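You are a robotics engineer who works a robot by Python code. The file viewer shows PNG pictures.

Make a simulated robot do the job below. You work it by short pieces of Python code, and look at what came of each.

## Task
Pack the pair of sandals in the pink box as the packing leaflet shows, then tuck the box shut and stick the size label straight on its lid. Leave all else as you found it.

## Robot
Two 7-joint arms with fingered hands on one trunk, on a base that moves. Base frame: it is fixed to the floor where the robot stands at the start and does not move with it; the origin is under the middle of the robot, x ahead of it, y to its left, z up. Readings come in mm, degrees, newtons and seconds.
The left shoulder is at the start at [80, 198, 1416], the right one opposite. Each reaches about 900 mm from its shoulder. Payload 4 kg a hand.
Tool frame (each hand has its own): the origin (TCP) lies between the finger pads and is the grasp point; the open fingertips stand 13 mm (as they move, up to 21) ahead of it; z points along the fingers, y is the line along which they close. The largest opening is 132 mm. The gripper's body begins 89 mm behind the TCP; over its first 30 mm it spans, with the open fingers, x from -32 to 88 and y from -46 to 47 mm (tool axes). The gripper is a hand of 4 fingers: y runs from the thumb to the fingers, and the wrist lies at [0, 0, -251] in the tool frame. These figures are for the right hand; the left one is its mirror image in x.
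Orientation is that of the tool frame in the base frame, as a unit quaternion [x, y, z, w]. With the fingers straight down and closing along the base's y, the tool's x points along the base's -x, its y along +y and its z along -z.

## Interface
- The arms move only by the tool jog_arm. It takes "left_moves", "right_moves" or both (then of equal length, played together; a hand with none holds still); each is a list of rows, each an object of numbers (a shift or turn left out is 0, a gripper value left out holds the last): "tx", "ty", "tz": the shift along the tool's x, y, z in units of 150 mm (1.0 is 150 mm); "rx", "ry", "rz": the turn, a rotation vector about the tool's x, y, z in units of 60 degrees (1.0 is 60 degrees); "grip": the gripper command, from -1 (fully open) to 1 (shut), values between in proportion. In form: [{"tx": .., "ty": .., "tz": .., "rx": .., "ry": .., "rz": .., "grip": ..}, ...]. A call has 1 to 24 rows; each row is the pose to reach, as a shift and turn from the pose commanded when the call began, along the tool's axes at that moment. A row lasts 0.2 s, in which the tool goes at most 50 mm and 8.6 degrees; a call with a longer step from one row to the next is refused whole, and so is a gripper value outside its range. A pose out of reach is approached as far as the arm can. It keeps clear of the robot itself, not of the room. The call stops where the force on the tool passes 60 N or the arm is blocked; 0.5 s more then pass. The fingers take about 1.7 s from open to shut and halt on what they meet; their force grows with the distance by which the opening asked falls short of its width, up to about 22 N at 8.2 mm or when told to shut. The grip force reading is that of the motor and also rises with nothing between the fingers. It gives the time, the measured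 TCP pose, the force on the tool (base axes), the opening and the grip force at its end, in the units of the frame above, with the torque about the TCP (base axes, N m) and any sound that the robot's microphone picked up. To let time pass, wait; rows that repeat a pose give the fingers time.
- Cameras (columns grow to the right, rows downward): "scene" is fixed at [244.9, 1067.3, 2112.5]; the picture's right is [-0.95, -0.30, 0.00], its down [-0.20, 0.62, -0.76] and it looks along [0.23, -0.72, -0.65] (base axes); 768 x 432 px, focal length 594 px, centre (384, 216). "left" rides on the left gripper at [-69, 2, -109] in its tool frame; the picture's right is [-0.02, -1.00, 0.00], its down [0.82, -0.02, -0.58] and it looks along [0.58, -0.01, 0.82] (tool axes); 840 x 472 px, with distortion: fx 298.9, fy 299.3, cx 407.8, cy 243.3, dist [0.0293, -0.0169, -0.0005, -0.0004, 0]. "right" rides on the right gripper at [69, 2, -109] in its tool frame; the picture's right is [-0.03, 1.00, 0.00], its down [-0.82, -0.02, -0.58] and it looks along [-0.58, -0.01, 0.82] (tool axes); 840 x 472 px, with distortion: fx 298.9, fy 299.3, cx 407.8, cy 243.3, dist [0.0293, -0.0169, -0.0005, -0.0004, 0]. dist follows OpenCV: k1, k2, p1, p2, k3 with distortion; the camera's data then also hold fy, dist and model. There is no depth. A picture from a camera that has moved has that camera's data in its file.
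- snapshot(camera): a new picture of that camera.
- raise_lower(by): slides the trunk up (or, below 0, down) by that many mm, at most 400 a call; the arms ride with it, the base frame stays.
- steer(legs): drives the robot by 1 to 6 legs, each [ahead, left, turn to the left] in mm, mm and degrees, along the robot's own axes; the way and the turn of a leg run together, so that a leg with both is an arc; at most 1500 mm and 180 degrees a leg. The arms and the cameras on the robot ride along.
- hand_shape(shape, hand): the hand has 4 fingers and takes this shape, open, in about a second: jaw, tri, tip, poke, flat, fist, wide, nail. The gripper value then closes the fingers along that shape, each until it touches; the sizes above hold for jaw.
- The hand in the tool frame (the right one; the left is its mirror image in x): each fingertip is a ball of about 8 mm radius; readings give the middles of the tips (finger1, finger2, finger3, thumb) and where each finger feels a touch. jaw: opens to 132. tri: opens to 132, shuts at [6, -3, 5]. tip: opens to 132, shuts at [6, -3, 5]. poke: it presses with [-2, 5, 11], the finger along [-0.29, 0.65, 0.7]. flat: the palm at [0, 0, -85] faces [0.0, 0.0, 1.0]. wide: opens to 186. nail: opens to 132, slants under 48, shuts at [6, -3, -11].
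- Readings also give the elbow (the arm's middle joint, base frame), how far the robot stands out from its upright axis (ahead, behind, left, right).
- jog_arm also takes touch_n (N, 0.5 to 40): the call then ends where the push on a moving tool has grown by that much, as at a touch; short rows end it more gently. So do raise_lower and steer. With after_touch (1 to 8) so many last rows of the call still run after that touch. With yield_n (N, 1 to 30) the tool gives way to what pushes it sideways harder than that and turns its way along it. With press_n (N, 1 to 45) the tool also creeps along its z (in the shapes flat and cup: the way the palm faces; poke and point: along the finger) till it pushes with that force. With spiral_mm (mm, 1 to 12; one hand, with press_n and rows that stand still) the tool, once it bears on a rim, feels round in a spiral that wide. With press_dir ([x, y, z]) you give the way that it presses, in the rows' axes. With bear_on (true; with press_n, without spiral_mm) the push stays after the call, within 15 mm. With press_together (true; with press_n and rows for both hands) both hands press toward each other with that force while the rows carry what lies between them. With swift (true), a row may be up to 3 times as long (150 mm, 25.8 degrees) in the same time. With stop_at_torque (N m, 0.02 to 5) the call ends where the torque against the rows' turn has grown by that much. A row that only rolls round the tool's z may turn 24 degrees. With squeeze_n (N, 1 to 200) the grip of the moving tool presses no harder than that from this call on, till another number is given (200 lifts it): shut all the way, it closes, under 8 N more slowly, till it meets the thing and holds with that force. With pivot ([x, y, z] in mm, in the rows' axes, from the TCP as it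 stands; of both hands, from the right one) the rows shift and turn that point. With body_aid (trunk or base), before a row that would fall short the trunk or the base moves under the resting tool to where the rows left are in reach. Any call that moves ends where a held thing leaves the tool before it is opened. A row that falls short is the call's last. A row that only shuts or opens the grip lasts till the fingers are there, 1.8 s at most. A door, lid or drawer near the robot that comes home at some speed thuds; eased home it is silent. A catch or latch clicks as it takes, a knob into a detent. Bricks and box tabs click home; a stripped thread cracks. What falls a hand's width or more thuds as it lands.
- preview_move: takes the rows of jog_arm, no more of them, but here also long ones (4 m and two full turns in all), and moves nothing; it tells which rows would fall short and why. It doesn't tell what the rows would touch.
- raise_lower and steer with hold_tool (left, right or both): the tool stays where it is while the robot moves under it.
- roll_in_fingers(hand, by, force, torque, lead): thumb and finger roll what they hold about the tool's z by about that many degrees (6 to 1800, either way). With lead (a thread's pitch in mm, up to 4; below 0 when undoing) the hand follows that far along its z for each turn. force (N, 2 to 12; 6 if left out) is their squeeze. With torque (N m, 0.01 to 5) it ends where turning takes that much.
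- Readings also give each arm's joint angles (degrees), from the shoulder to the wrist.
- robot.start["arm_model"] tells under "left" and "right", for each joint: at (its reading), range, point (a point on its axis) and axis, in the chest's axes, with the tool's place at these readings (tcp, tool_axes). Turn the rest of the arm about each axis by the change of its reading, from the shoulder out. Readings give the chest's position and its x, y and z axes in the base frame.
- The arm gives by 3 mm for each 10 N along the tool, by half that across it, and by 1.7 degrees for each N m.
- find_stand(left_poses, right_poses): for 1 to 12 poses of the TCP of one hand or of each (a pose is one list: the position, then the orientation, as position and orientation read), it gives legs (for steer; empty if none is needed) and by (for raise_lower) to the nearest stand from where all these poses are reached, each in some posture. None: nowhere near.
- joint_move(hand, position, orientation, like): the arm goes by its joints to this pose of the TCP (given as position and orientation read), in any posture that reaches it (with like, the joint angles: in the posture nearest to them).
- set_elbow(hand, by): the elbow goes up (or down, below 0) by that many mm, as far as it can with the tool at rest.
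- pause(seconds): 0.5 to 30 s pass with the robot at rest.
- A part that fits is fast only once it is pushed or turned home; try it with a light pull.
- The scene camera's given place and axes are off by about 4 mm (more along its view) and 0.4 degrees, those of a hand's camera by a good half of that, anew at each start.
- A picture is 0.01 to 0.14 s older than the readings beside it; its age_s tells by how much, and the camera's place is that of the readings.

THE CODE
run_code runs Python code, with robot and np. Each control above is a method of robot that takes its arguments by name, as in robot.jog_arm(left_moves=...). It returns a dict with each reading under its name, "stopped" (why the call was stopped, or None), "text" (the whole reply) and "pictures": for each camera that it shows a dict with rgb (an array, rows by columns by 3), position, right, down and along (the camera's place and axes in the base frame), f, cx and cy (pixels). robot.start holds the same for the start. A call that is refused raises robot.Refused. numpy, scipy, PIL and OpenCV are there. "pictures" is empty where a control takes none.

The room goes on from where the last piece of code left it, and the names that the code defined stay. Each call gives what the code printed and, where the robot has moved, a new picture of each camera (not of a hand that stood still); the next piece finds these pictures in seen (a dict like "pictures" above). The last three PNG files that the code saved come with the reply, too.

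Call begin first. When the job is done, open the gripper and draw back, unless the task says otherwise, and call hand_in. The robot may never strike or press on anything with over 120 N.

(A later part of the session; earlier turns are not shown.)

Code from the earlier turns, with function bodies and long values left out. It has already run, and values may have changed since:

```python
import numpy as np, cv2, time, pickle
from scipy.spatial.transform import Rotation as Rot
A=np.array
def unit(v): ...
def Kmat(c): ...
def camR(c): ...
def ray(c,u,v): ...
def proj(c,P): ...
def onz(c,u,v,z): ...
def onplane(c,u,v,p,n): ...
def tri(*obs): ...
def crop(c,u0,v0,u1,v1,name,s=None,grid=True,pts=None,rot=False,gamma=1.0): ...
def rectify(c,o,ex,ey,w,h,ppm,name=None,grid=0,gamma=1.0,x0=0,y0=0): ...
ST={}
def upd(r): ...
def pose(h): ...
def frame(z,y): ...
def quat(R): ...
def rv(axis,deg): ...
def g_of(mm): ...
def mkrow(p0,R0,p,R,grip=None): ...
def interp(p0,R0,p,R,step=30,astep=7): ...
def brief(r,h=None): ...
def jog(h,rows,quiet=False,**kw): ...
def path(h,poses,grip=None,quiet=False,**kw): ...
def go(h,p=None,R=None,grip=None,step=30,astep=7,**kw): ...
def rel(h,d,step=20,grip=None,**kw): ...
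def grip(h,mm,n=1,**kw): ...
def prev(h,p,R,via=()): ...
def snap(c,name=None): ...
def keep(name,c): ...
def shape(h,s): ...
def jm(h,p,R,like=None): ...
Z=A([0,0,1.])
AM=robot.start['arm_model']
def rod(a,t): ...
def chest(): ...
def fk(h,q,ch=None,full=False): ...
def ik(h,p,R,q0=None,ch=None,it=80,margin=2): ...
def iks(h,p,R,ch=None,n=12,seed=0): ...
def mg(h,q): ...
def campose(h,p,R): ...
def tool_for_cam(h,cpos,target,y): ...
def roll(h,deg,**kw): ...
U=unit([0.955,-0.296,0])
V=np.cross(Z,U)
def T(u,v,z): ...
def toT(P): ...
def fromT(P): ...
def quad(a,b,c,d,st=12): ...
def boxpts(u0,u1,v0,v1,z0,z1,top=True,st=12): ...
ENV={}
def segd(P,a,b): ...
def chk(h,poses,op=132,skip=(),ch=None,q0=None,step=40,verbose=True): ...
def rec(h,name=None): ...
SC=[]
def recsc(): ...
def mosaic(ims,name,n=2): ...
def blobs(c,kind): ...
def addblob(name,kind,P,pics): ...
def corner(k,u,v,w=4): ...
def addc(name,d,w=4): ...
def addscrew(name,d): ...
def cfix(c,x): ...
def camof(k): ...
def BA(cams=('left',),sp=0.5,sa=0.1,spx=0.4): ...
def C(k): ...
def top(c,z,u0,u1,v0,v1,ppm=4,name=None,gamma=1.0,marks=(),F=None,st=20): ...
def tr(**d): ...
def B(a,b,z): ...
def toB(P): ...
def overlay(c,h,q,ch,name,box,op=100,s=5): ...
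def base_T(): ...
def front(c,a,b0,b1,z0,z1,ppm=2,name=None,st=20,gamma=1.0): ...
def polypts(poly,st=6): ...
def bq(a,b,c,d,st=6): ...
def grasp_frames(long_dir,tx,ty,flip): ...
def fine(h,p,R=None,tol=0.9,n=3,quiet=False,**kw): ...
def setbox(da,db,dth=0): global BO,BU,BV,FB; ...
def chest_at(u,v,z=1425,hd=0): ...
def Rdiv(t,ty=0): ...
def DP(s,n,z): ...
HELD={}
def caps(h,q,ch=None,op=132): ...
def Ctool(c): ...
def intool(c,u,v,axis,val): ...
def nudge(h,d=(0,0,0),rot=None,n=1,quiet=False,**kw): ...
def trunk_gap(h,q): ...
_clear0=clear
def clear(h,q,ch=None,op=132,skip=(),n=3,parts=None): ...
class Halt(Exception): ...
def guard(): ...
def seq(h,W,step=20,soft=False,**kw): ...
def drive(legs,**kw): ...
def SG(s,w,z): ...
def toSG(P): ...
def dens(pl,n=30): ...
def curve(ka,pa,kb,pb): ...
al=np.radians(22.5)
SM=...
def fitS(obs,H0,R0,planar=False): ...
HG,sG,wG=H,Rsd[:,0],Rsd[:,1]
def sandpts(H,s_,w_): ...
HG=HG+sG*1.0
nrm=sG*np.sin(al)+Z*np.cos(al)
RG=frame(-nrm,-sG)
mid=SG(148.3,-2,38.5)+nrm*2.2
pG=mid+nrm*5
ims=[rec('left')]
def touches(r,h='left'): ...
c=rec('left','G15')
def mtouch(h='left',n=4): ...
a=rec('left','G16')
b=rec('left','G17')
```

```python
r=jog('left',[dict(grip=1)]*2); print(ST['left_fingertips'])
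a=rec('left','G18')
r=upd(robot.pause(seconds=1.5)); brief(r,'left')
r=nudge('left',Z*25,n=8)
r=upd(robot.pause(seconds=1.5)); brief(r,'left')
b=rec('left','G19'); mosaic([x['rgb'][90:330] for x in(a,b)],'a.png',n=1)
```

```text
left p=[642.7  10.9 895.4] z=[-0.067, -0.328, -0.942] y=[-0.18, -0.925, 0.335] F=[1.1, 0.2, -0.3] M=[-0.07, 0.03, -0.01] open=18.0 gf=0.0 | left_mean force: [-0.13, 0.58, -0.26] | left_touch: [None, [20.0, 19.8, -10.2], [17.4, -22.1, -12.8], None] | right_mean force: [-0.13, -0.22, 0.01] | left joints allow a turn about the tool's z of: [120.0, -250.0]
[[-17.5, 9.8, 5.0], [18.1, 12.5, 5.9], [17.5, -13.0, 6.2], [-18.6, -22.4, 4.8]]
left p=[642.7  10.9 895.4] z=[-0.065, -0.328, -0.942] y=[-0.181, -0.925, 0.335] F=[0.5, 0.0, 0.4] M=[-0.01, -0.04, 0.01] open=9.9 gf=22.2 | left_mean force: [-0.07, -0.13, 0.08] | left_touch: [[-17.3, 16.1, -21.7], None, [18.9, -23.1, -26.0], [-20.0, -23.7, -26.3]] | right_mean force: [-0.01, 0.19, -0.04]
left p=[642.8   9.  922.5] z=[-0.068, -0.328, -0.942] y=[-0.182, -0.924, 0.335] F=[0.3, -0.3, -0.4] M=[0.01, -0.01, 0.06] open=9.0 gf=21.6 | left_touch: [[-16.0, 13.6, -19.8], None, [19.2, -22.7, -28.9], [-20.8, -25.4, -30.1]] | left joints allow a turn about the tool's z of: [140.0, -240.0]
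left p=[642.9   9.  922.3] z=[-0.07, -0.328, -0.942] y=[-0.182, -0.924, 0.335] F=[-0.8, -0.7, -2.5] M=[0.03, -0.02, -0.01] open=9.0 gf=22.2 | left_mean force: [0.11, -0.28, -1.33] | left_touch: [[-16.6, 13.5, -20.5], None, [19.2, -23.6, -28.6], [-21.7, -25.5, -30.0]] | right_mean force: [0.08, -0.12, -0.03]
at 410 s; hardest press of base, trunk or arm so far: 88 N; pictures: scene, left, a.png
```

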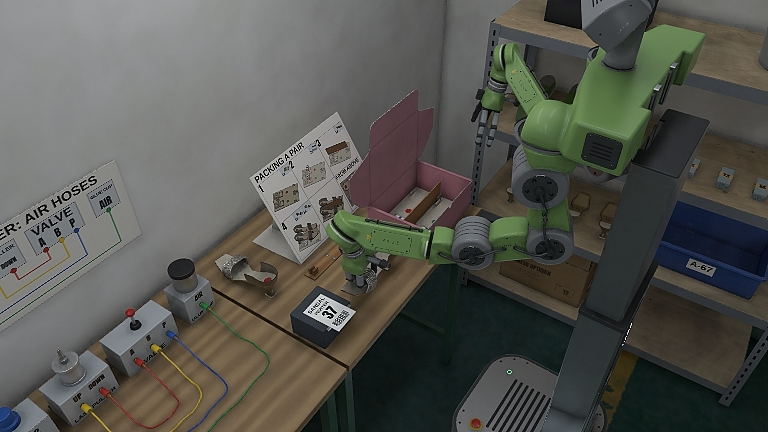

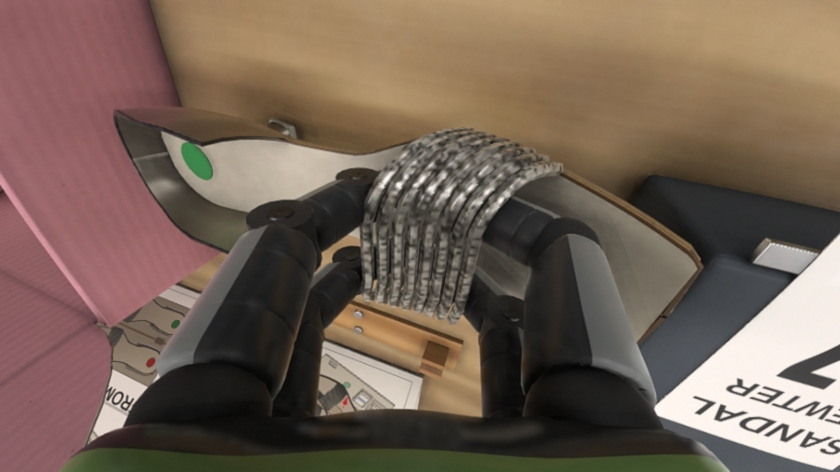

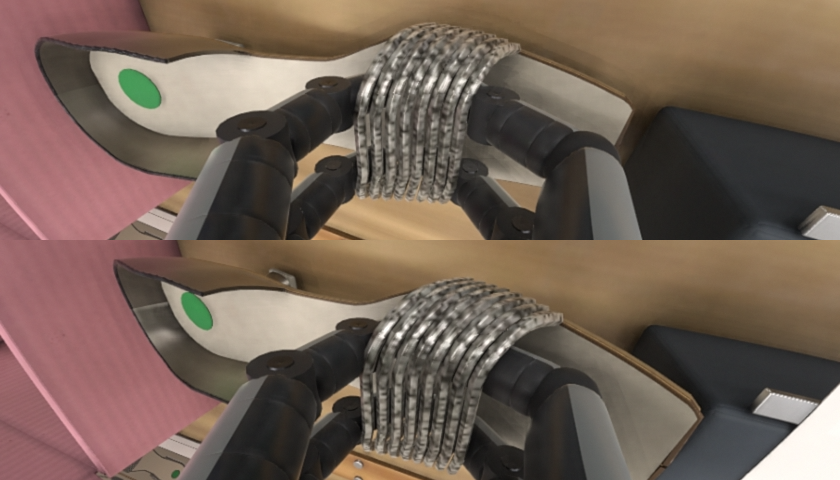

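```python
import inspect
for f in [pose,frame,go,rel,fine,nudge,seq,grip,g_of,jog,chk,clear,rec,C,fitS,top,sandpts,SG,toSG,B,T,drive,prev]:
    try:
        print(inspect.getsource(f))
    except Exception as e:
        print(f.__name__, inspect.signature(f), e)
print(pose('left'))
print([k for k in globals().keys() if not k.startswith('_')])
```

```text
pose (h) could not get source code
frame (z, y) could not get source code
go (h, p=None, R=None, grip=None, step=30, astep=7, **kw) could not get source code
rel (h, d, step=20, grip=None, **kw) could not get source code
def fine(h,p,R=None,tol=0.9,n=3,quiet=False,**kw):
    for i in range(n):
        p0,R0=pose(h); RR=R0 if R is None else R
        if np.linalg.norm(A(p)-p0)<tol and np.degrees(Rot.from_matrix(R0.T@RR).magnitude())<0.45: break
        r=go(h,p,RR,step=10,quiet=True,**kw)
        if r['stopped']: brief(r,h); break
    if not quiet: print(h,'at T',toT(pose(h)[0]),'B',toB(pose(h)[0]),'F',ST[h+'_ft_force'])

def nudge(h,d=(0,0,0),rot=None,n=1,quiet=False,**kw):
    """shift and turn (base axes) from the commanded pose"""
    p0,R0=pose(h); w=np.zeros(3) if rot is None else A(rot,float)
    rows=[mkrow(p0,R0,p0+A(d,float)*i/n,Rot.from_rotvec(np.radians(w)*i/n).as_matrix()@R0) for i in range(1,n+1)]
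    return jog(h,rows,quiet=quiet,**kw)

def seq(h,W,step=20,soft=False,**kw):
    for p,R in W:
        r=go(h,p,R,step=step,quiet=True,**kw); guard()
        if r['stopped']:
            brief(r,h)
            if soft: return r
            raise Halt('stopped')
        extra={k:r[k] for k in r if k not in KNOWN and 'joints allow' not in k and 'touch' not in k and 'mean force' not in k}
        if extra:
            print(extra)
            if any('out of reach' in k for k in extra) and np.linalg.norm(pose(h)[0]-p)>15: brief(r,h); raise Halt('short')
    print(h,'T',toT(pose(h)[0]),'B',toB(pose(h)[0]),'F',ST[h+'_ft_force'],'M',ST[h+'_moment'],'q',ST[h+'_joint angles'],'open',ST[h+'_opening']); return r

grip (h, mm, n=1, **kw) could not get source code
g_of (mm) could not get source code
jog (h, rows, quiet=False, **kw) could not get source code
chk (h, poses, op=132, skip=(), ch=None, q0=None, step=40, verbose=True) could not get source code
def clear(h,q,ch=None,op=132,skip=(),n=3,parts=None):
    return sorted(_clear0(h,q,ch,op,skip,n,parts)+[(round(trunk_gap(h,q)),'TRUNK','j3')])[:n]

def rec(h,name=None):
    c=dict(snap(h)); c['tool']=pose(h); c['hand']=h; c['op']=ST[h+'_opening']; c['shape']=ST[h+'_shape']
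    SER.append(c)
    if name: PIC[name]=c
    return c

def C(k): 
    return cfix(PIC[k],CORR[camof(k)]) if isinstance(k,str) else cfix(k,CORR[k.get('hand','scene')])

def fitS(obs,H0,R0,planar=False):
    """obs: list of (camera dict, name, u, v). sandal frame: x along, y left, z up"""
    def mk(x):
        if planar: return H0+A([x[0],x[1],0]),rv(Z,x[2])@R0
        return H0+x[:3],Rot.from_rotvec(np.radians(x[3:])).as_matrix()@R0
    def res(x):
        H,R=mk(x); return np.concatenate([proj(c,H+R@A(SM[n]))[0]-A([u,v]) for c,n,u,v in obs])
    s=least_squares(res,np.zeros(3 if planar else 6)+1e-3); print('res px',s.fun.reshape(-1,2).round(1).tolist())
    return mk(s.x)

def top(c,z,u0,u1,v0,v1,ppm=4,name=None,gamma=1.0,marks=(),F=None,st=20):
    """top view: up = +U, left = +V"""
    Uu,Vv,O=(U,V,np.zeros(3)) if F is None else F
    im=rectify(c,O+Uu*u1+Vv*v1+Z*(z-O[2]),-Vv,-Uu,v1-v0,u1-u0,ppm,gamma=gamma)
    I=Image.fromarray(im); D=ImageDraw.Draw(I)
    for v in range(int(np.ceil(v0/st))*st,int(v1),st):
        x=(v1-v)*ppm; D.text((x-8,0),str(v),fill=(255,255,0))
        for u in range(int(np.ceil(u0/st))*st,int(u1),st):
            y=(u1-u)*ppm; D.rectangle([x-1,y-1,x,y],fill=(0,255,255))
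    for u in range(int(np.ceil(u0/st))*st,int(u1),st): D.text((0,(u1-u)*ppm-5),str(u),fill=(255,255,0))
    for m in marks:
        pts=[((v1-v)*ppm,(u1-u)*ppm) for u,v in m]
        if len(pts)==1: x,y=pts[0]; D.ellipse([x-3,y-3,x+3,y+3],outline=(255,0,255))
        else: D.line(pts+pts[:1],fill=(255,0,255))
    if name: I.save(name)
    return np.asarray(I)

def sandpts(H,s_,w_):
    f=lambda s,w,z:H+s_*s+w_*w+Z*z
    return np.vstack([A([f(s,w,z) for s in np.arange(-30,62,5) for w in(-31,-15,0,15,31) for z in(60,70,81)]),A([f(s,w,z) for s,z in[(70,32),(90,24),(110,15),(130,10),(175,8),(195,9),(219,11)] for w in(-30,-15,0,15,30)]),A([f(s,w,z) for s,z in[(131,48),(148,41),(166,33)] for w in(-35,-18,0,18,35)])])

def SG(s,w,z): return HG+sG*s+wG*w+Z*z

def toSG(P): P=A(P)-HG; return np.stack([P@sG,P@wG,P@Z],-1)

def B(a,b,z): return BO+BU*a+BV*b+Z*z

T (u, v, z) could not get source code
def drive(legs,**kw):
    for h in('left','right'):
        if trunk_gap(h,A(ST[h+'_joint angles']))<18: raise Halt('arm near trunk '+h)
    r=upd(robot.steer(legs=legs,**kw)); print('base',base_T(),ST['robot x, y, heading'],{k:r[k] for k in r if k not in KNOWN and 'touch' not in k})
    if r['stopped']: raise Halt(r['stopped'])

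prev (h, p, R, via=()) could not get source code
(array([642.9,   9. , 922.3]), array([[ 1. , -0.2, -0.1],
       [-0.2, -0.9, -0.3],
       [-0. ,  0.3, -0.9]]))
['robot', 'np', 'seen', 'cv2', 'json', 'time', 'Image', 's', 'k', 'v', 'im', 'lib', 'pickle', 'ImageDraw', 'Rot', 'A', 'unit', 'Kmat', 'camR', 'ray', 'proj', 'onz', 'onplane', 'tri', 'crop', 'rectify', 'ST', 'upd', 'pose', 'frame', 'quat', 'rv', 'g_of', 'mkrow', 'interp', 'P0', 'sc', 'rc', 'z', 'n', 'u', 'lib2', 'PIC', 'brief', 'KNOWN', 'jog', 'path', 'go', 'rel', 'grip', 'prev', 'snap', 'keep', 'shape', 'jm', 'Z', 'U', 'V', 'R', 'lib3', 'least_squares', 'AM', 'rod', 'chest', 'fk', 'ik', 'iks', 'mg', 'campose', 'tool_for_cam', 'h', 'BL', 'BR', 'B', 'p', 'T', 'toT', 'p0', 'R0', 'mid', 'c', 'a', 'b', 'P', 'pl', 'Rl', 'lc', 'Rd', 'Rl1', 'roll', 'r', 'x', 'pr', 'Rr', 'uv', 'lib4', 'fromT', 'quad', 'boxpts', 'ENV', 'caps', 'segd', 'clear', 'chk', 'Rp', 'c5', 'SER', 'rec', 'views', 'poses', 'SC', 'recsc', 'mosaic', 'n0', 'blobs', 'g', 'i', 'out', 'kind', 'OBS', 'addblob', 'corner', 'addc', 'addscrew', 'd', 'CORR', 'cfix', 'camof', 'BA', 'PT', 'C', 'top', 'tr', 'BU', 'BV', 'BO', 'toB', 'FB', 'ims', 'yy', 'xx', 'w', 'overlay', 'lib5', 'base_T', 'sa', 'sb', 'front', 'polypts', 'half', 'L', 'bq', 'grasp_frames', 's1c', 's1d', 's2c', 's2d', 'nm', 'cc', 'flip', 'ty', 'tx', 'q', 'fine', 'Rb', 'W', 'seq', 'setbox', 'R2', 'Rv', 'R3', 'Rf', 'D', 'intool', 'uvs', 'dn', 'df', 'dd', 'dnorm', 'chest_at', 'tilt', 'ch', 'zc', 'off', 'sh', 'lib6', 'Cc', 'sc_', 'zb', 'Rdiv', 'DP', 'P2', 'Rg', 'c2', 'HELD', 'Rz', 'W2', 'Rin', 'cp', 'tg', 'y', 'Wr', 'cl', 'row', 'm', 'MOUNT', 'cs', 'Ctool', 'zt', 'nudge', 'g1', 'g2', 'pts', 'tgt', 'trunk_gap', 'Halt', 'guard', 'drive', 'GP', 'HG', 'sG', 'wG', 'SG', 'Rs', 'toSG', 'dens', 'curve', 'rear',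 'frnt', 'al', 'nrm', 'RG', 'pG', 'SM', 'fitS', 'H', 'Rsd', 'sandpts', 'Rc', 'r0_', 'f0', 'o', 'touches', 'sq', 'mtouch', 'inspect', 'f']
at 410 s; hardest press of base, trunk or arm so far: 88 N; pictures: none, as the robot has not moved
```

```python
np.set_printoptions(precision=2,suppress=True)
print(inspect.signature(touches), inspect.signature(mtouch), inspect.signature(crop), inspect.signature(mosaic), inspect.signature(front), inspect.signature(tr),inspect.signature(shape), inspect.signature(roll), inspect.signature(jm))
print(SM)
r=rel('left',[0,0,-27],step=8,touch_n=5)
print(toT(pose('left')[0]), ST['left_ft_force'], ST['left_opening'])
```

```text
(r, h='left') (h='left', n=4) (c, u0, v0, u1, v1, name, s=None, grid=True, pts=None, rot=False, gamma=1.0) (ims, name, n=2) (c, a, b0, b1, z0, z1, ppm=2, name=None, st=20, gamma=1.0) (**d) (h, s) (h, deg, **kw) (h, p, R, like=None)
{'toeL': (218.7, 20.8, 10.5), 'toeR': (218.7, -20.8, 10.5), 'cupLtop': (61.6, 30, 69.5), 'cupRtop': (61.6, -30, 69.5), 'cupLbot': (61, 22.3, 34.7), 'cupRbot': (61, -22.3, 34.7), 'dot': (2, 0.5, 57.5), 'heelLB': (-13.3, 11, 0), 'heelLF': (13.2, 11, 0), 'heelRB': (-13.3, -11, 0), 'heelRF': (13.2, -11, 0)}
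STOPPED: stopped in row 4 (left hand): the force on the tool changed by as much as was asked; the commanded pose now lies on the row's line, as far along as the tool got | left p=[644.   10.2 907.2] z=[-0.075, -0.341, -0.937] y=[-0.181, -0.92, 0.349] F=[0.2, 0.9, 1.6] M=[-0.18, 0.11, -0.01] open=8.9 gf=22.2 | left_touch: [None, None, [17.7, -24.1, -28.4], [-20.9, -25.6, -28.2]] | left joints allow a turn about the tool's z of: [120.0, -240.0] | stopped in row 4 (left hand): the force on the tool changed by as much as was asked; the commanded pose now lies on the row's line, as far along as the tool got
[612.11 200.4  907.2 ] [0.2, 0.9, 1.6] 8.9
at 411 s; hardest press of base, trunk or arm so far: 88 N; pictures: scene, left
```

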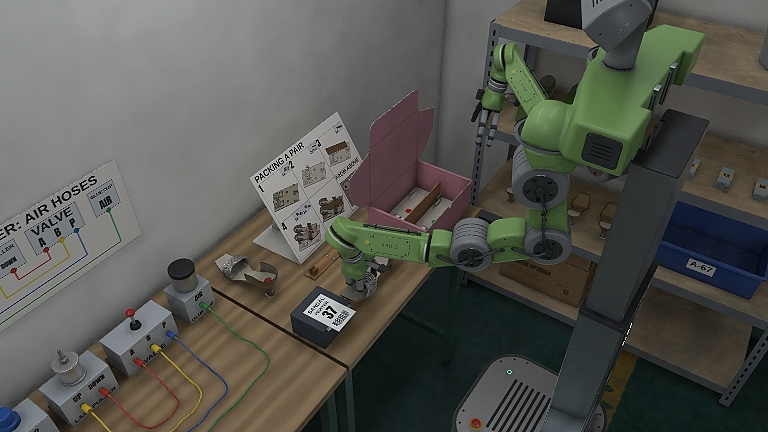

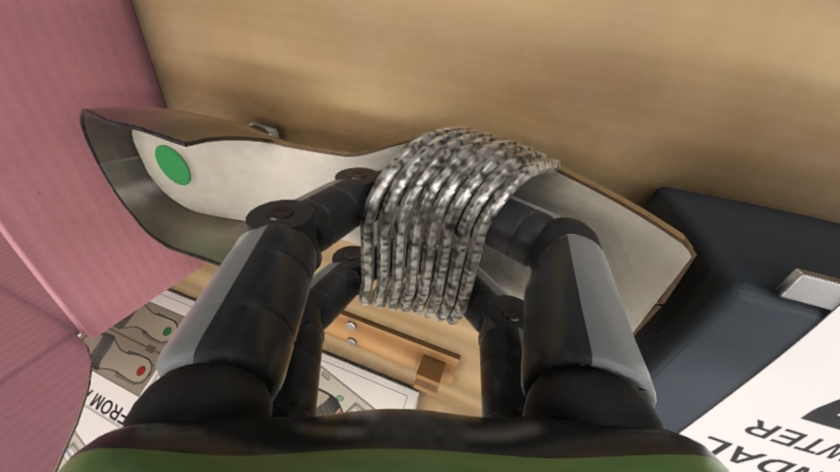

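```python
for mm in (20,32,45,58,68):
    r=grip('left',mm,quiet=True) if 'quiet' in inspect.signature(jog).parameters else grip('left',mm)
    print(mm, ST['left_opening'], ST['left_ft_force'], r.get('left_touch'), r['stopped'])
```

```text
20 20.2 [-1.0, -0.1, -1.3] [None, None, [18.8, -27.0, -26.9], [-17.0, -17.9, 11.8]] None
32 39.8 [0.8, -1.7, 1.6] [None, None, None, [-17.0, -32.8, 12.4]] None
45 43.2 [-0.6, 0.8, 0.9] [None, None, [18.9, -33.4, 12.2], [-19.2, -34.1, -21.7]] None
58 43.3 [0.7, 0.5, -1.6] [None, None, [19.9, -31.8, -12.0], [-17.5, -30.1, -17.6]] None
68 64.6 [-0.1, 0.2, -0.2] [None, None, [17.9, -35.1, -4.5], [-18.6, -38.2, -7.5]] None
at 417 s; hardest press of base, trunk or arm so far: 88 N; pictures: scene, left
```

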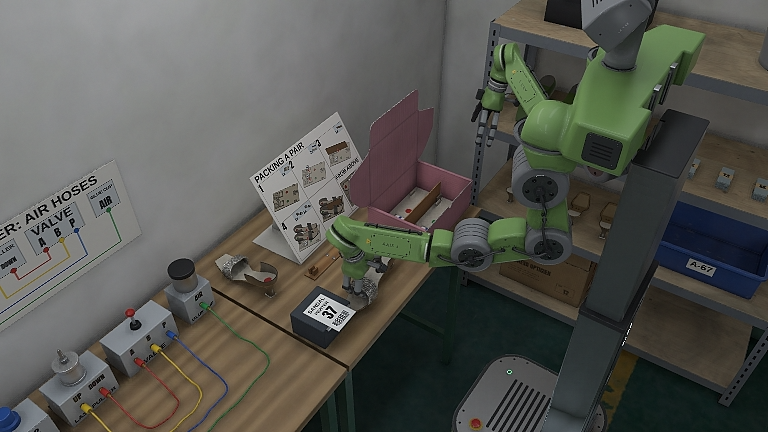

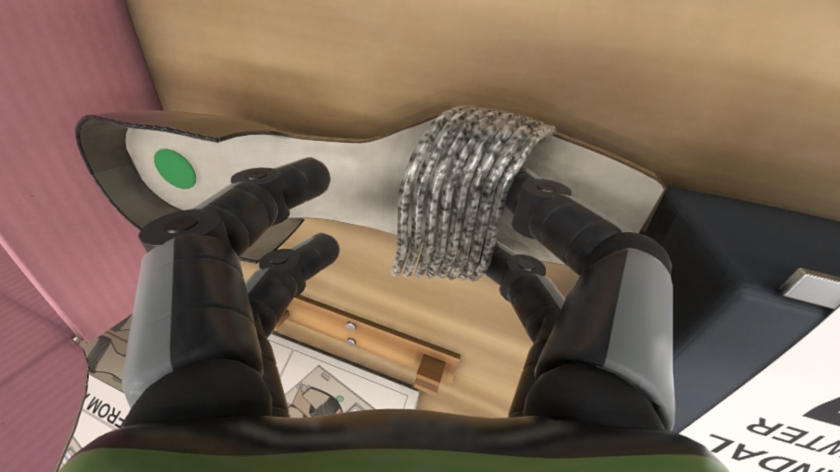

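```python
c=rec('left','g10'); sc=recsc()
crop(C('g10'),40,60,720,340,'/tmp/a.png',s=2)
crop(SC[-1] if isinstance(SC,list) else sc,320,230,420,330,'/tmp/b.png',s=8)
print(pose('left'))
```

```text
(array([643. ,  10.1, 906.3]), array([[ 0.98, -0.18, -0.07],
       [-0.2 , -0.92, -0.33],
       [-0.  ,  0.34, -0.94]]))
at 417 s; hardest press of base, trunk or arm so far: 88 N; pictures: a.png, b.png
```

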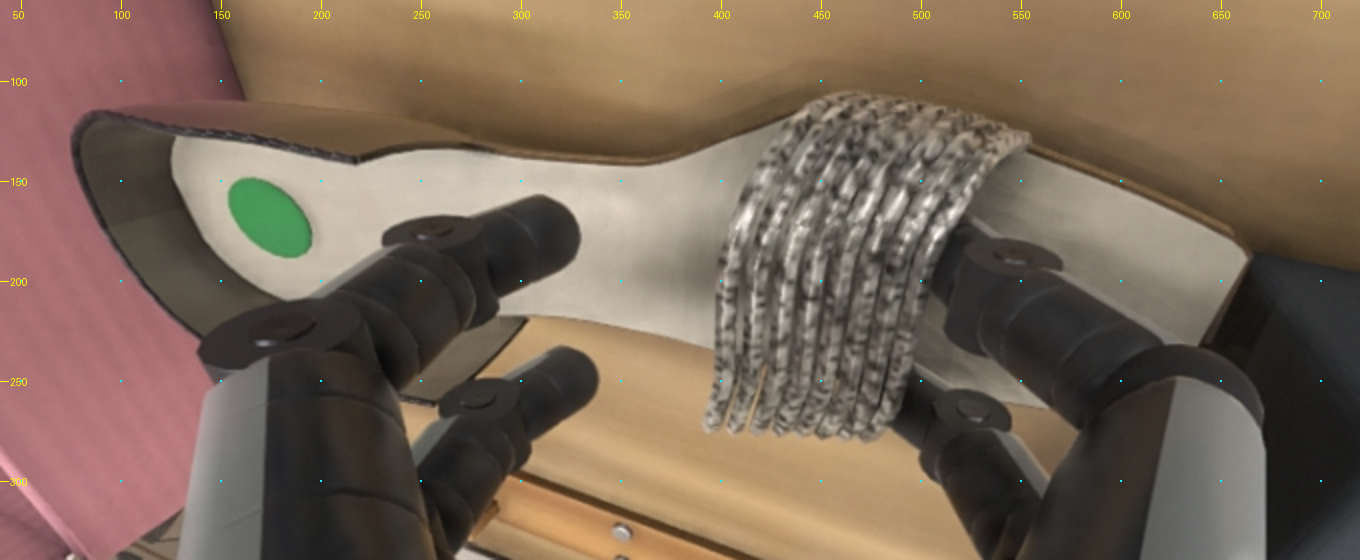

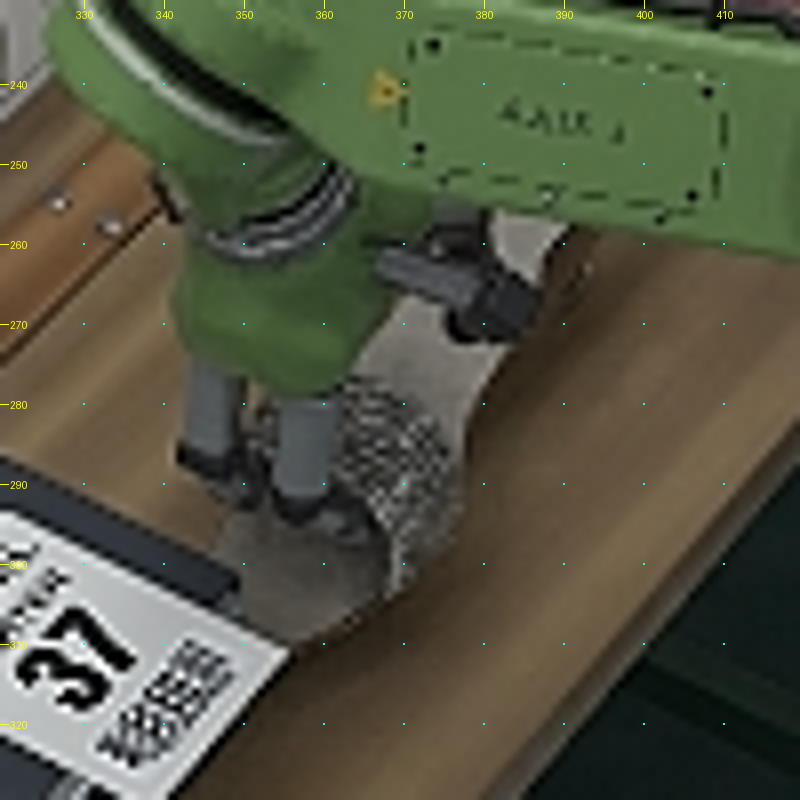

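```python
c=C('g10')
R0=np.column_stack([sG,wG,Z])
H,Rs_=fitS([(c,'toeL',662,184),(c,'dot',174,168),(c,'cupLtop',218,140),(c,'cupRtop',257,262),(c,'cupRbot',302,219)],HG,R0)
print(toT(H), Rot.from_matrix(R0.T@Rs_).as_euler('xyz',degrees=True))
for n in ('toeL','toeR','dot'): print(n,toT(H+Rs_@A(SM[n])))
print(toT(H+Rs_@A([166,0,31])),toT(H+Rs_@A([131,0,46])))
```

```text
res px [[-0.3, 1.3], [-0.2, 3.7], [-1.0, -2.5], [1.4, 0.3], [0.4, -2.5]]
[621.37  74.37 852.84] [ 0.13 -4.06 -0.53]
toeL [579.75 288.76 878.83]
toeR [621.15 292.78 878.73]
dot [621.21  72.27 910.34]
[605.7  237.01 895.5 ] [609.2  201.2  907.99]
at 417 s; hardest press of base, trunk or arm so far: 88 N; pictures: none, as the robot has not moved
```

```python
r=nudge('left',-V*16-Z*4,n=4,touch_n=4)
print(r.get('left_touch'))
r=nudge('left',-Z*10,n=5,touch_n=3)
print(r.get('left_touch'), toT(pose('left')[0]))
```

```text
left p=[639.4  -5.8 903. ] z=[-0.07, -0.332, -0.941] y=[-0.184, -0.923, 0.339] F=[0.0, 0.3, 0.6] M=[0.0, 0.0, 0.0] open=46.9 gf=0.5 | left_touch: [None, None, [19.3, -28.2, -4.0], [-19.0, -29.3, -7.4]] | left joints allow a turn about the tool's z of: [120.0, -240.0]
[None, None, [19.3, -28.2, -4.0], [-19.0, -29.3, -7.4]]
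left p=[638.7  -4.3 893. ] z=[-0.072, -0.33, -0.941] y=[-0.183, -0.923, 0.337] F=[0.7, 0.2, -0.4] M=[-0.08, -0.01, 0.0] open=47.2 gf=0.2 | left_touch: [None, None, [19.4, -27.9, -3.8], [-18.3, -29.9, -7.3]] | left joints allow a turn about the tool's z of: [120.0, -240.0]
[None, None, [19.4, -27.9, -3.8], [-18.3, -29.9, -7.3]] [611.34 184.98 893.  ]
at 420 s; hardest press of base, trunk or arm so far: 88 N; pictures: scene, left
```

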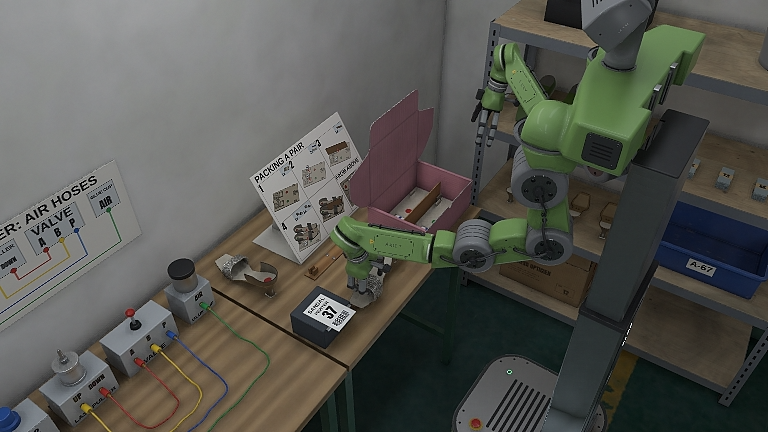

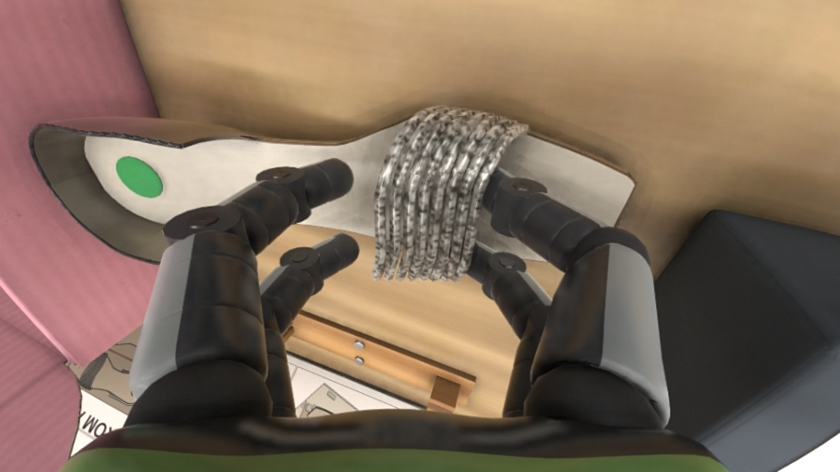

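```python
for mm in (58,68,76):
    r=grip('left',mm,quiet=True)
    print(mm, ST['left_opening'], ST['left_ft_force'], r.get('left_touch'), r['stopped'])
print(r['text'])
```

```text
58 57.3 [0.0, -0.1, -0.8] [None, None, [18.2, -30.9, 0.0], None] None
68 67.9 [-0.4, -0.1, -0.3] None None
76 75.1 [-0.1, -0.7, -0.4] None None
t: 422.6
left_position: [638.7, -4.5, 893.4]
left_orientation: [0.98, -0.097, -0.019, 0.171]
left_ft_force: [-0.1, -0.7, -0.4]
left_mean force: [-0.01, -0.23, 0.05]
left_moment: [-0.02, -0.03, 0.0]
left_opening: 75.1
left_grip_force: 0.2
left_shape: jaw
left_fingertips: [[-17.7, 45.6, 4.5], [18.4, 44.9, 5.2], [18.0, -46.1, 4.6], [-19.3, -45.7, 5.2]]
left_joint angles: [22.1, -16.4, 71.0, 36.8, 59.6, -119.4, -63.9]
left_elbow: [348.1, 52.3, 1157.0]
right_position: [448.5, -579.8, 1068.6]
right_orientation: [-0.137, 0.984, 0.051, 0.101]
right_ft_force: [0.9, -0.2, 0.0]
right_mean force: [-0.35, -0.19, 0.03]
right_moment: [-0.01, -0.03, 0.02]
right_opening: 131.9
right_grip_force: 0.1
right_shape: jaw
right_fingertips: [[17.8, 73.3, 5.1], [-19.0, 73.6, 4.8], [-17.1, -74.0, 4.7], [17.9, -74.1, 5.1]]
right_joint angles: [27.4, -21.9, 91.8, 47.0, 131.5, 150.8, -27.3]
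right_elbow: [198.3, -409.5, 1208.7]
left joints allow a turn about the tool's z of: [120.0, -240.0]
trunk travel left (down, up): [-798.0, 42.0]
robot x, y, heading: [106.6, -123.7, -17.5]
stands out: [538.0, 275.0, 414.0, 435.0]
chest position: [106.2, -119.6, 1388.1]
chest axes: [[0.9533, -0.302, -0.0018], [0.3021, 0.9533, 0.0001], [0.0017, -0.0006, 1.0]]
hardest press of base, trunk or arm so far: 88 N
stops so far: 4
at 423 s; hardest press of base, trunk or arm so far: 88 N; pictures: scene, left
```

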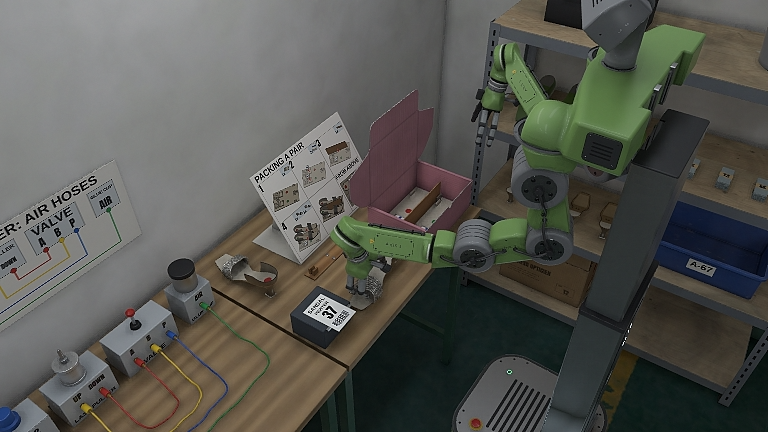

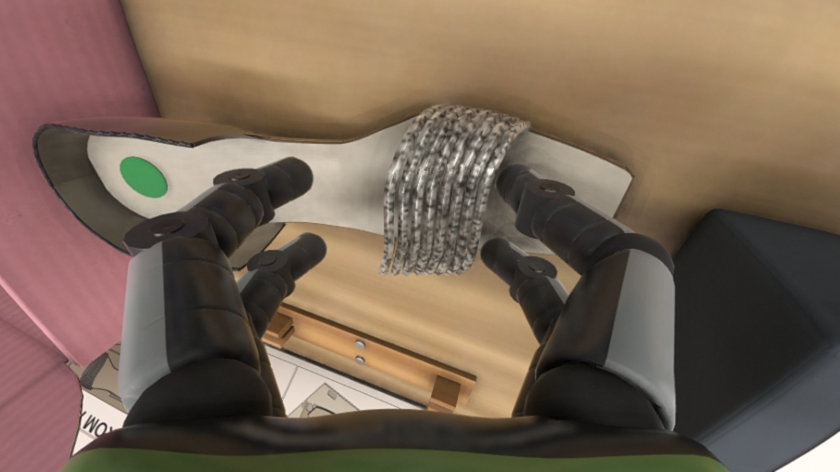

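```python
p0,R0=pose('left')
r=nudge('left',-R0[:,2]*30+V*2,n=4,touch_n=3); print(r.get('left_touch'))
r=nudge('left',Z*70,n=4,touch_n=4); print(r.get('left_touch'))
c=rec('left','g11')
crop(C('g11'),150,150,650,400,'/tmp/a.png',s=2.5)
```

```text
left p=[641.5   6.  921.4] z=[-0.07, -0.332, -0.941] y=[-0.184, -0.923, 0.339] F=[0.2, -0.2, 0.4] M=[0.0, -0.02, 0.0] open=75.4 gf=0.0 | left joints allow a turn about the tool's z of: [140.0, -240.0]
None
left p=[641.8   6.8 990.8] z=[-0.07, -0.332, -0.941] y=[-0.184, -0.923, 0.339] F=[0.3, 1.1, -0.5] M=[-0.04, -0.03, 0.02] open=75.4 gf=0.1 | left joints allow a turn about the tool's z of: [140.0, -220.0]
None
Traceback (most recent call last):
  File "code120", line 5, in <module>
    crop(C('g11'),150,150,650,400,'/tmp/a.png',s=2.5)
    ~~~~^^^^^^^^^^^^^^^^^^^^^^^^^^^^^^^^^^^^^^^^^^^^^
TypeError: 'float' object cannot be interpreted as an integer
at 428 s; hardest press of base, trunk or arm so far: 88 N; pictures: scene, left
```

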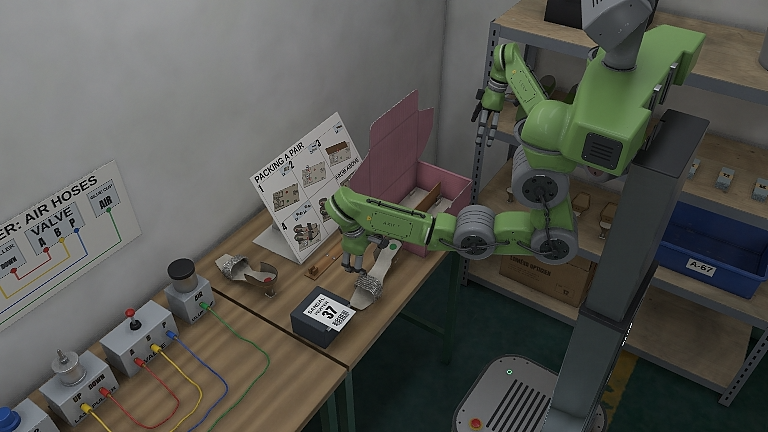

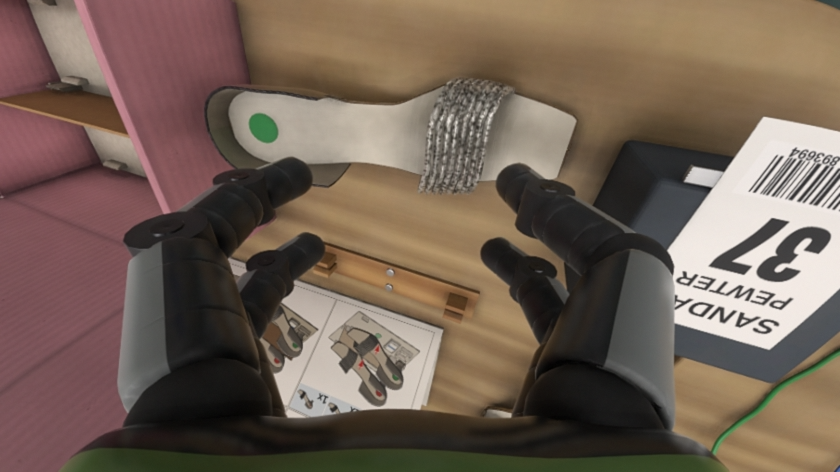

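```python
crop(C('g11'),180,50,620,230,'/tmp/a.png',s=3)
print(ENV.keys(), {k:(np.asarray(v).shape if not callable(v) else 'f') for k,v in ENV.items()})
print(HELD)
```

```text
dict_keys(['lid', 'leaf', 'box', 'disp', 'sandG', 'sandR', 'wall', 'gad', 'table', 'shelf', 'div']) {'lid': (1979, 3), 'leaf': (3384, 3), 'box': (5800, 3), 'disp': (1568, 3), 'sandG': (335, 3), 'sandR': (756, 3), 'wall': (8174, 3), 'gad': (2396, 3), 'table': (7500, 3), 'shelf': (1122, 3), 'div': (572, 3)}
{}
at 428 s; hardest press of base, trunk or arm so far: 88 N; pictures: a.png
```

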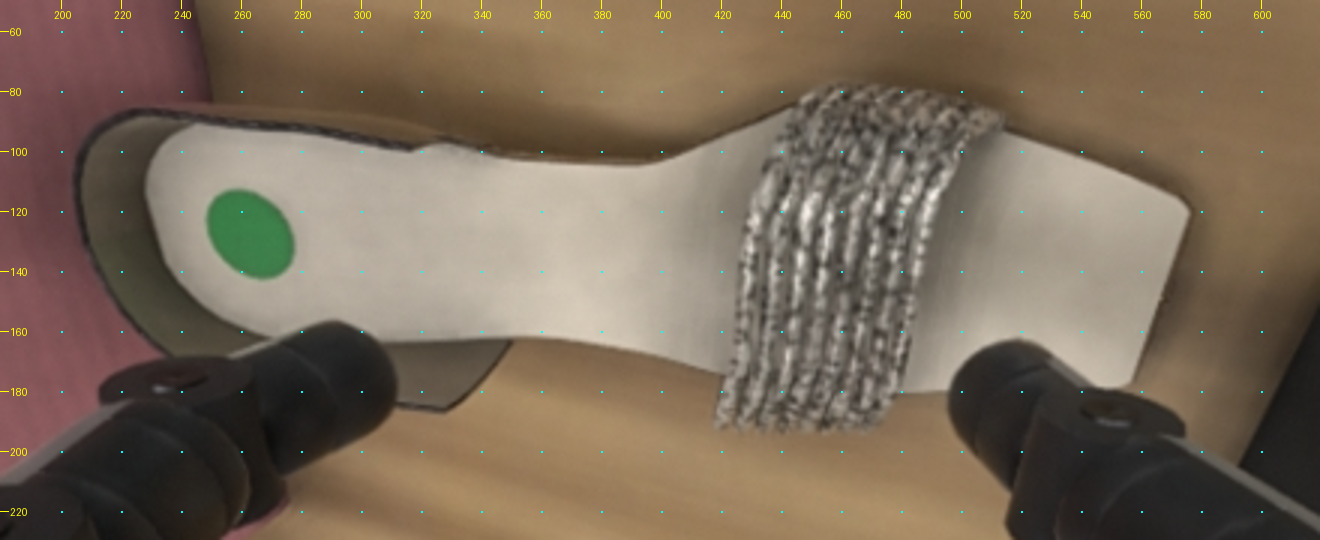

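```python
c=C('g11')
R0=np.column_stack([sG,wG,Z])
H,Rs_=fitS([(c,'toeL',575.5,119),(c,'toeR',556.5,177),(c,'dot',263,127.5),(c,'cupLtop',317,99.5),(c,'cupRtop',328,186),(c,'cupRbot',350,163)],HG,R0,planar=True)
print(toT(H), toT(Rs_[:,0]))
HG=H; sG=Rs_[:,0]; wG=Rs_[:,1]; ENV['sandG']=sandpts(HG,sG,wG)
print(AM['left'] if isinstance(AM,dict) else None)
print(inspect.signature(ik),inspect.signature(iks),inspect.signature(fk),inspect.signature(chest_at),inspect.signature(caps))
print(caps('left',A(ST['left_joint angles'])) )
```

```text
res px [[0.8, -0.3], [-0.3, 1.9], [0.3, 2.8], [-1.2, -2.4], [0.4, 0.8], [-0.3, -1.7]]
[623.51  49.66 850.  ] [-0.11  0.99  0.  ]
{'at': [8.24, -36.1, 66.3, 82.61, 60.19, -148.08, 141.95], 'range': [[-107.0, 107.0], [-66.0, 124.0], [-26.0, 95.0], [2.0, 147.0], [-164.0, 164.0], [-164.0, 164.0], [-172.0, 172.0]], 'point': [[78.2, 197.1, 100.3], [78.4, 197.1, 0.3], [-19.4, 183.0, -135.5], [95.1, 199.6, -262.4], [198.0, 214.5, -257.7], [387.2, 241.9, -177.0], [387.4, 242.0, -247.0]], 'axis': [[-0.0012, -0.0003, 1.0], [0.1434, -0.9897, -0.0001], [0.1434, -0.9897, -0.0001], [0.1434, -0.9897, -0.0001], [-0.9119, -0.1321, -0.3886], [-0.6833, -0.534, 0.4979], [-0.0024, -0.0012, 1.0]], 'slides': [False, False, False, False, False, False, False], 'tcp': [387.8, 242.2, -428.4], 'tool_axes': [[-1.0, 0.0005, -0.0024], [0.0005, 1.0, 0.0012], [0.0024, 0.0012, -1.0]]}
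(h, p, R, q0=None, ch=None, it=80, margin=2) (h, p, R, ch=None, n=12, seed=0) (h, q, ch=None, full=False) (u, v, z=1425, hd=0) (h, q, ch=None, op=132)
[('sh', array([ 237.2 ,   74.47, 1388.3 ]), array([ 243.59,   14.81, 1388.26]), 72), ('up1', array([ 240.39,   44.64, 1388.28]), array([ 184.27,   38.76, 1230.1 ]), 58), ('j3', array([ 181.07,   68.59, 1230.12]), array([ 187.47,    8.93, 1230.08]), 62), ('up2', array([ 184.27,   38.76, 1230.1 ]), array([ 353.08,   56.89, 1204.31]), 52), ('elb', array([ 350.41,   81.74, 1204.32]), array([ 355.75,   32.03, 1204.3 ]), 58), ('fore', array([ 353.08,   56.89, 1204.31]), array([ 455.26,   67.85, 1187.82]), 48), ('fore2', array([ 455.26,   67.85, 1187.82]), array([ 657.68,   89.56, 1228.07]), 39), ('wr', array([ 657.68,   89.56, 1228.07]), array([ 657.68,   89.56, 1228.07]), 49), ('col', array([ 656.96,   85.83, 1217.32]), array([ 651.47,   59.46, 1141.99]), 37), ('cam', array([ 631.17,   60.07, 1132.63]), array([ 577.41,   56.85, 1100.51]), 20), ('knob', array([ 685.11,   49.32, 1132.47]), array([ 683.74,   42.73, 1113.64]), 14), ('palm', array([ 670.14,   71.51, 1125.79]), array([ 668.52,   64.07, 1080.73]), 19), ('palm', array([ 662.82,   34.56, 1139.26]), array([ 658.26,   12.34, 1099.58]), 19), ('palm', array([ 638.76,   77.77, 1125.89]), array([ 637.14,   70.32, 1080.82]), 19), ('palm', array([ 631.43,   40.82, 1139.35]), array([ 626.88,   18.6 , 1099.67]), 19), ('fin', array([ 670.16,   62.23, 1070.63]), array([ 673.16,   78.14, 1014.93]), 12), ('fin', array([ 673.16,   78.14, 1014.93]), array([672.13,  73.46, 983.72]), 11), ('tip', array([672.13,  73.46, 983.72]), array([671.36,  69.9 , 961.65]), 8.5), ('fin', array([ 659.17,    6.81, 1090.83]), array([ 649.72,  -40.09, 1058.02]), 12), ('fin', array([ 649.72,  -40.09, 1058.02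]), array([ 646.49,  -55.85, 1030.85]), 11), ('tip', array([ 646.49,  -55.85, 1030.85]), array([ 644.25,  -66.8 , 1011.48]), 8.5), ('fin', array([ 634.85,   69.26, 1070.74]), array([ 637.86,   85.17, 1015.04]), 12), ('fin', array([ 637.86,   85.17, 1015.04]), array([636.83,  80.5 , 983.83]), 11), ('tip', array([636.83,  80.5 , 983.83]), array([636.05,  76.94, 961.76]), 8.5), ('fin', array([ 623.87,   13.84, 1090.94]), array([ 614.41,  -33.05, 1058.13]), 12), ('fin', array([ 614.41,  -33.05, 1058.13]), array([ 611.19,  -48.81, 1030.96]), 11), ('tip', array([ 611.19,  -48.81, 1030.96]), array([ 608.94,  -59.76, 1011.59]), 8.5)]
at 428 s; hardest press of base, trunk or arm so far: 88 N; pictures: none, as the robot has not moved
```

```python
q=A(ST['left_joint angles']); pf,Rf_=fk('left',q)[:2]
for op in (54,62,84,132):
    cs=[c for c in caps('left',q,op=op) if c[0] in('fin','tip')][:3]
    print(op,[(n,(Rf_.T@(a-pf)).round(1).tolist(),(Rf_.T@(b-pf)).round(1).tolist(),r) for n,a,b,r in cs])
def fchain(op):
    cs=[c for c in caps('left',q,op=op) if c[0] in('fin','tip')][:3]
    out=[]
    for n,a,b,r in cs:
        a=Rf_.T@(a-pf); b=Rf_.T@(b-pf)
        for t in np.linspace(0,1,8):
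            p=a+(b-a)*t; out.append((abs(p[1]),-p[2],r))
    return A(out)
FC=fchain(62)
def rot2(P,deg):  # + = lean to the divider (+x)
    c,s=np.cos(np.radians(deg)),np.sin(np.radians(deg)); return np.stack([P[:,0]*c+P[:,1]*s,-P[:,0]*s+P[:,1]*c],1)
def gaps(zt,phi,psi,h,dl=0):
    res=[]
    for sg in(1,-1):
        P=rot2(np.stack([sg*FC[:,0],FC[:,1]],1),phi)+[0,zt]
        tipz=P[-1,1]
        P=rot2(P,psi)+[dl,h]
        if sg>0: d=np.where(P[:,1]<70,49-P[:,0],np.hypot(49-P[:,0],P[:,1]-70))-FC[:,2]
        else: d=np.where(P[:,1]<103.5,48.5+P[:,0],np.hypot(48.5+P[:,0],P[:,1]-103.5))-FC[:,2]
        res+= [d.min(),tipz]
    return res
for h in (0,4,8,12,16,20):
    best=[]
    for zt in np.arange(60,78,1.):
        for phi in range(0,26,2):
            for psi in np.arange(-4,8.1,.5):
                g=gaps(zt,phi,psi,h)
                if max(g[1],g[3])<=68: best.append((round(min(g[0],g[2]),1),zt,phi,psi,np.round(g,1).tolist()))
    print(h,sorted(best,reverse=True)[:2])
```

```text
54 [('fin', [18.0, -30.0, -95.0], [18.0, -50.3, -48.0], 12), ('fin', [18.0, -50.3, -48.0], [18.0, -45.6, -17.0], 11), ('tip', [18.0, -45.6, -17.0], [18.0, -35.0, 5.0], 8.5)]
62 [('fin', [18.0, -30.0, -95.0], [18.0, -51.2, -48.0], 12), ('fin', [18.0, -51.2, -48.0], [18.0, -47.8, -17.0], 11), ('tip', [18.0, -47.8, -17.0], [18.0, -39.0, 5.0], 8.5)]
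84 [('fin', [18.0, -30.0, -95.0], [18.0, -54.7, -48.0], 12), ('fin', [18.0, -54.7, -48.0], [18.0, -54.5, -17.0], 11), ('tip', [18.0, -54.5, -17.0], [18.0, -50.0, 5.0], 8.5)]
132 [('fin', [18.0, -30.0, -95.0], [18.0, -64.0, -48.0], 12), ('fin', [18.0, -64.0, -48.0], [18.0, -70.0, -17.0], 11), ('tip', [18.0, -70.0, -17.0], [18.0, -74.0, 5.0], 8.5)]
0 [(np.float64(-5.3), np.float64(72.0), 0, np.float64(3.5), [-5.3, 67.0, -5.2, 67.0]), (np.float64(-5.4), np.float64(71.0), 0, np.float64(3.5), [-5.3, 66.0, -5.4, 66.0])]
4 [(np.float64(-4.4), np.float64(72.0), 0, np.float64(4.0), [-4.4, 67.0, -4.1, 67.0]), (np.float64(-4.5), np.float64(71.0), 0, np.float64(4.0), [-4.5, 66.0, -4.4, 66.0])]
8 [(np.float64(-3.3), np.float64(72.0), 0, np.float64(4.5), [-3.3, 67.0, -3.2, 67.0]), (np.float64(-3.5), np.float64(71.0), 2, np.float64(4.0), [-3.5, 64.6, -3.3, 67.4])]
12 [(np.float64(-2.3), np.float64(72.0), 0, np.float64(5.5), [-2.3, 67.0, -1.4, 67.0]), (np.float64(-2.3), np.float64(72.0), 0, np.float64(5.0), [-1.6, 67.0, -2.3, 67.0])]
16 [(np.float64(0.6), np.float64(72.0), 0, np.float64(6.0), [0.6, 67.0, 0.9, 67.0]), (np.float64(0.1), np.float64(72.0), 0, np.float64(6.5), [0.1, 67.0, 1.8, 67.0])]
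20 [(np.float64(3.9), np.float64(72.0), 0, np.float64(6.5), [3.9, 67.0, 4.2, 67.0]), (np.float64(3.4), np.float64(72.0), 0, np.float64(7.0), [3.4, 67.0, 5.0, 67.0])]
at 428 s; hardest press of base, trunk or arm so far: 88 N; pictures: none, as the robot has not moved
```

```python
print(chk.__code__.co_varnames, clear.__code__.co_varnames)
GS,GZ=22.0,70.0   # grip station and TCP height in the sandal frame
Rpick=frame(-Z,-wG); ppick=SG(GS,0,GZ)
p0,R0=pose('left')
Wa=[(T(600,150,1030),frame(-Z,-V)),(T(600,130,1030),frame(-Z,unit(U-V))),(ppick+Z*110,Rpick),(ppick+Z*40,Rpick),(ppick,Rpick)]
o=chk('left',Wa,op=84,skip=('sandG',))
print(o)
```

```text
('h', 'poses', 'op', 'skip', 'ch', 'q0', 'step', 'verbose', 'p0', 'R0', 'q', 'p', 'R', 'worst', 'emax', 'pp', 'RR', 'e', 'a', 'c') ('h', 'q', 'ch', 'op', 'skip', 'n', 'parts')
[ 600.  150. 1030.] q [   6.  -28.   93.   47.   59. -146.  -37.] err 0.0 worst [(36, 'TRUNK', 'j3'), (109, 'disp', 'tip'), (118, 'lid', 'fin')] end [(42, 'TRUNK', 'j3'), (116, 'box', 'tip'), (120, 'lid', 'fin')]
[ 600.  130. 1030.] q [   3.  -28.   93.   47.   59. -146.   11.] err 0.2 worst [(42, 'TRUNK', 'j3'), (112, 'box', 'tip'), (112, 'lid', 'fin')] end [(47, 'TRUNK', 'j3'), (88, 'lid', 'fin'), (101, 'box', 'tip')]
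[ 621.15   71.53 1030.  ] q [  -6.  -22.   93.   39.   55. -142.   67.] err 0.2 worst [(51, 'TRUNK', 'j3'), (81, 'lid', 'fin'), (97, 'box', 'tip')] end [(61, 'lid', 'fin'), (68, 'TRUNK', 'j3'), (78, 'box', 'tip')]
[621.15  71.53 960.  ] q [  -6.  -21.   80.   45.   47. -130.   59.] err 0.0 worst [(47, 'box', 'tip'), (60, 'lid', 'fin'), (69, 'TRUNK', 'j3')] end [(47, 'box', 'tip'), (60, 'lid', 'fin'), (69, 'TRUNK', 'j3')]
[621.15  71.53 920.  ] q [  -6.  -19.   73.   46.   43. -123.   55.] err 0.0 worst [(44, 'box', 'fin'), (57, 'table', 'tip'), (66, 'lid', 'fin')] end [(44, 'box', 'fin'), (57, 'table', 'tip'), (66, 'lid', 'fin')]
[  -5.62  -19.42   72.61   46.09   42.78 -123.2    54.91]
at 428 s; hardest press of base, trunk or arm so far: 88 N; pictures: none, as the robot has not moved
```

```python
r=upd(robot.raise_lower(by=34)); print(ST['chest position'], toT(pose('left')[0]), toT(pose('right')[0]))
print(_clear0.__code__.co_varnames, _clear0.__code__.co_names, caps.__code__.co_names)
def heldcaps(Ht,Rt):
    f=lambda s,w,z:Ht+Rt@A([s,w,z])
    return [('sand',f(0,0,8),f(0,0,55),14),('sand',f(0,0,60),f(35,0,55),30),('sand',f(60,0,35),f(130,0,8),20),('sand',f(148,0,20),f(148,0,20),42),('sand',f(150,14,8),f(210,10,10),12),('sand',f(150,-14,8),f(210,-10,10),12)]
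Ht=Rpick.T@(HG-ppick); Rt=Rpick.T@np.column_stack([sG,wG,Z])
print(Ht,Rt)
import dis
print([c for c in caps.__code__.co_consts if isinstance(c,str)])
```

```text
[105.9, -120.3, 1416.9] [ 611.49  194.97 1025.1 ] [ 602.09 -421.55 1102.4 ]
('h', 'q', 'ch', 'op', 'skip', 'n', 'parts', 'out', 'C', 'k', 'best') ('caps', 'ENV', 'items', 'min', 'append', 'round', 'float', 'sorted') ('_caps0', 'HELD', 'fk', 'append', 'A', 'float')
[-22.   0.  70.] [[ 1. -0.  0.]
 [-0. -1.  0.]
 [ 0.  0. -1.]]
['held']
at 429 s; hardest press of base, trunk or arm so far: 88 N; pictures: scene, right, left
```

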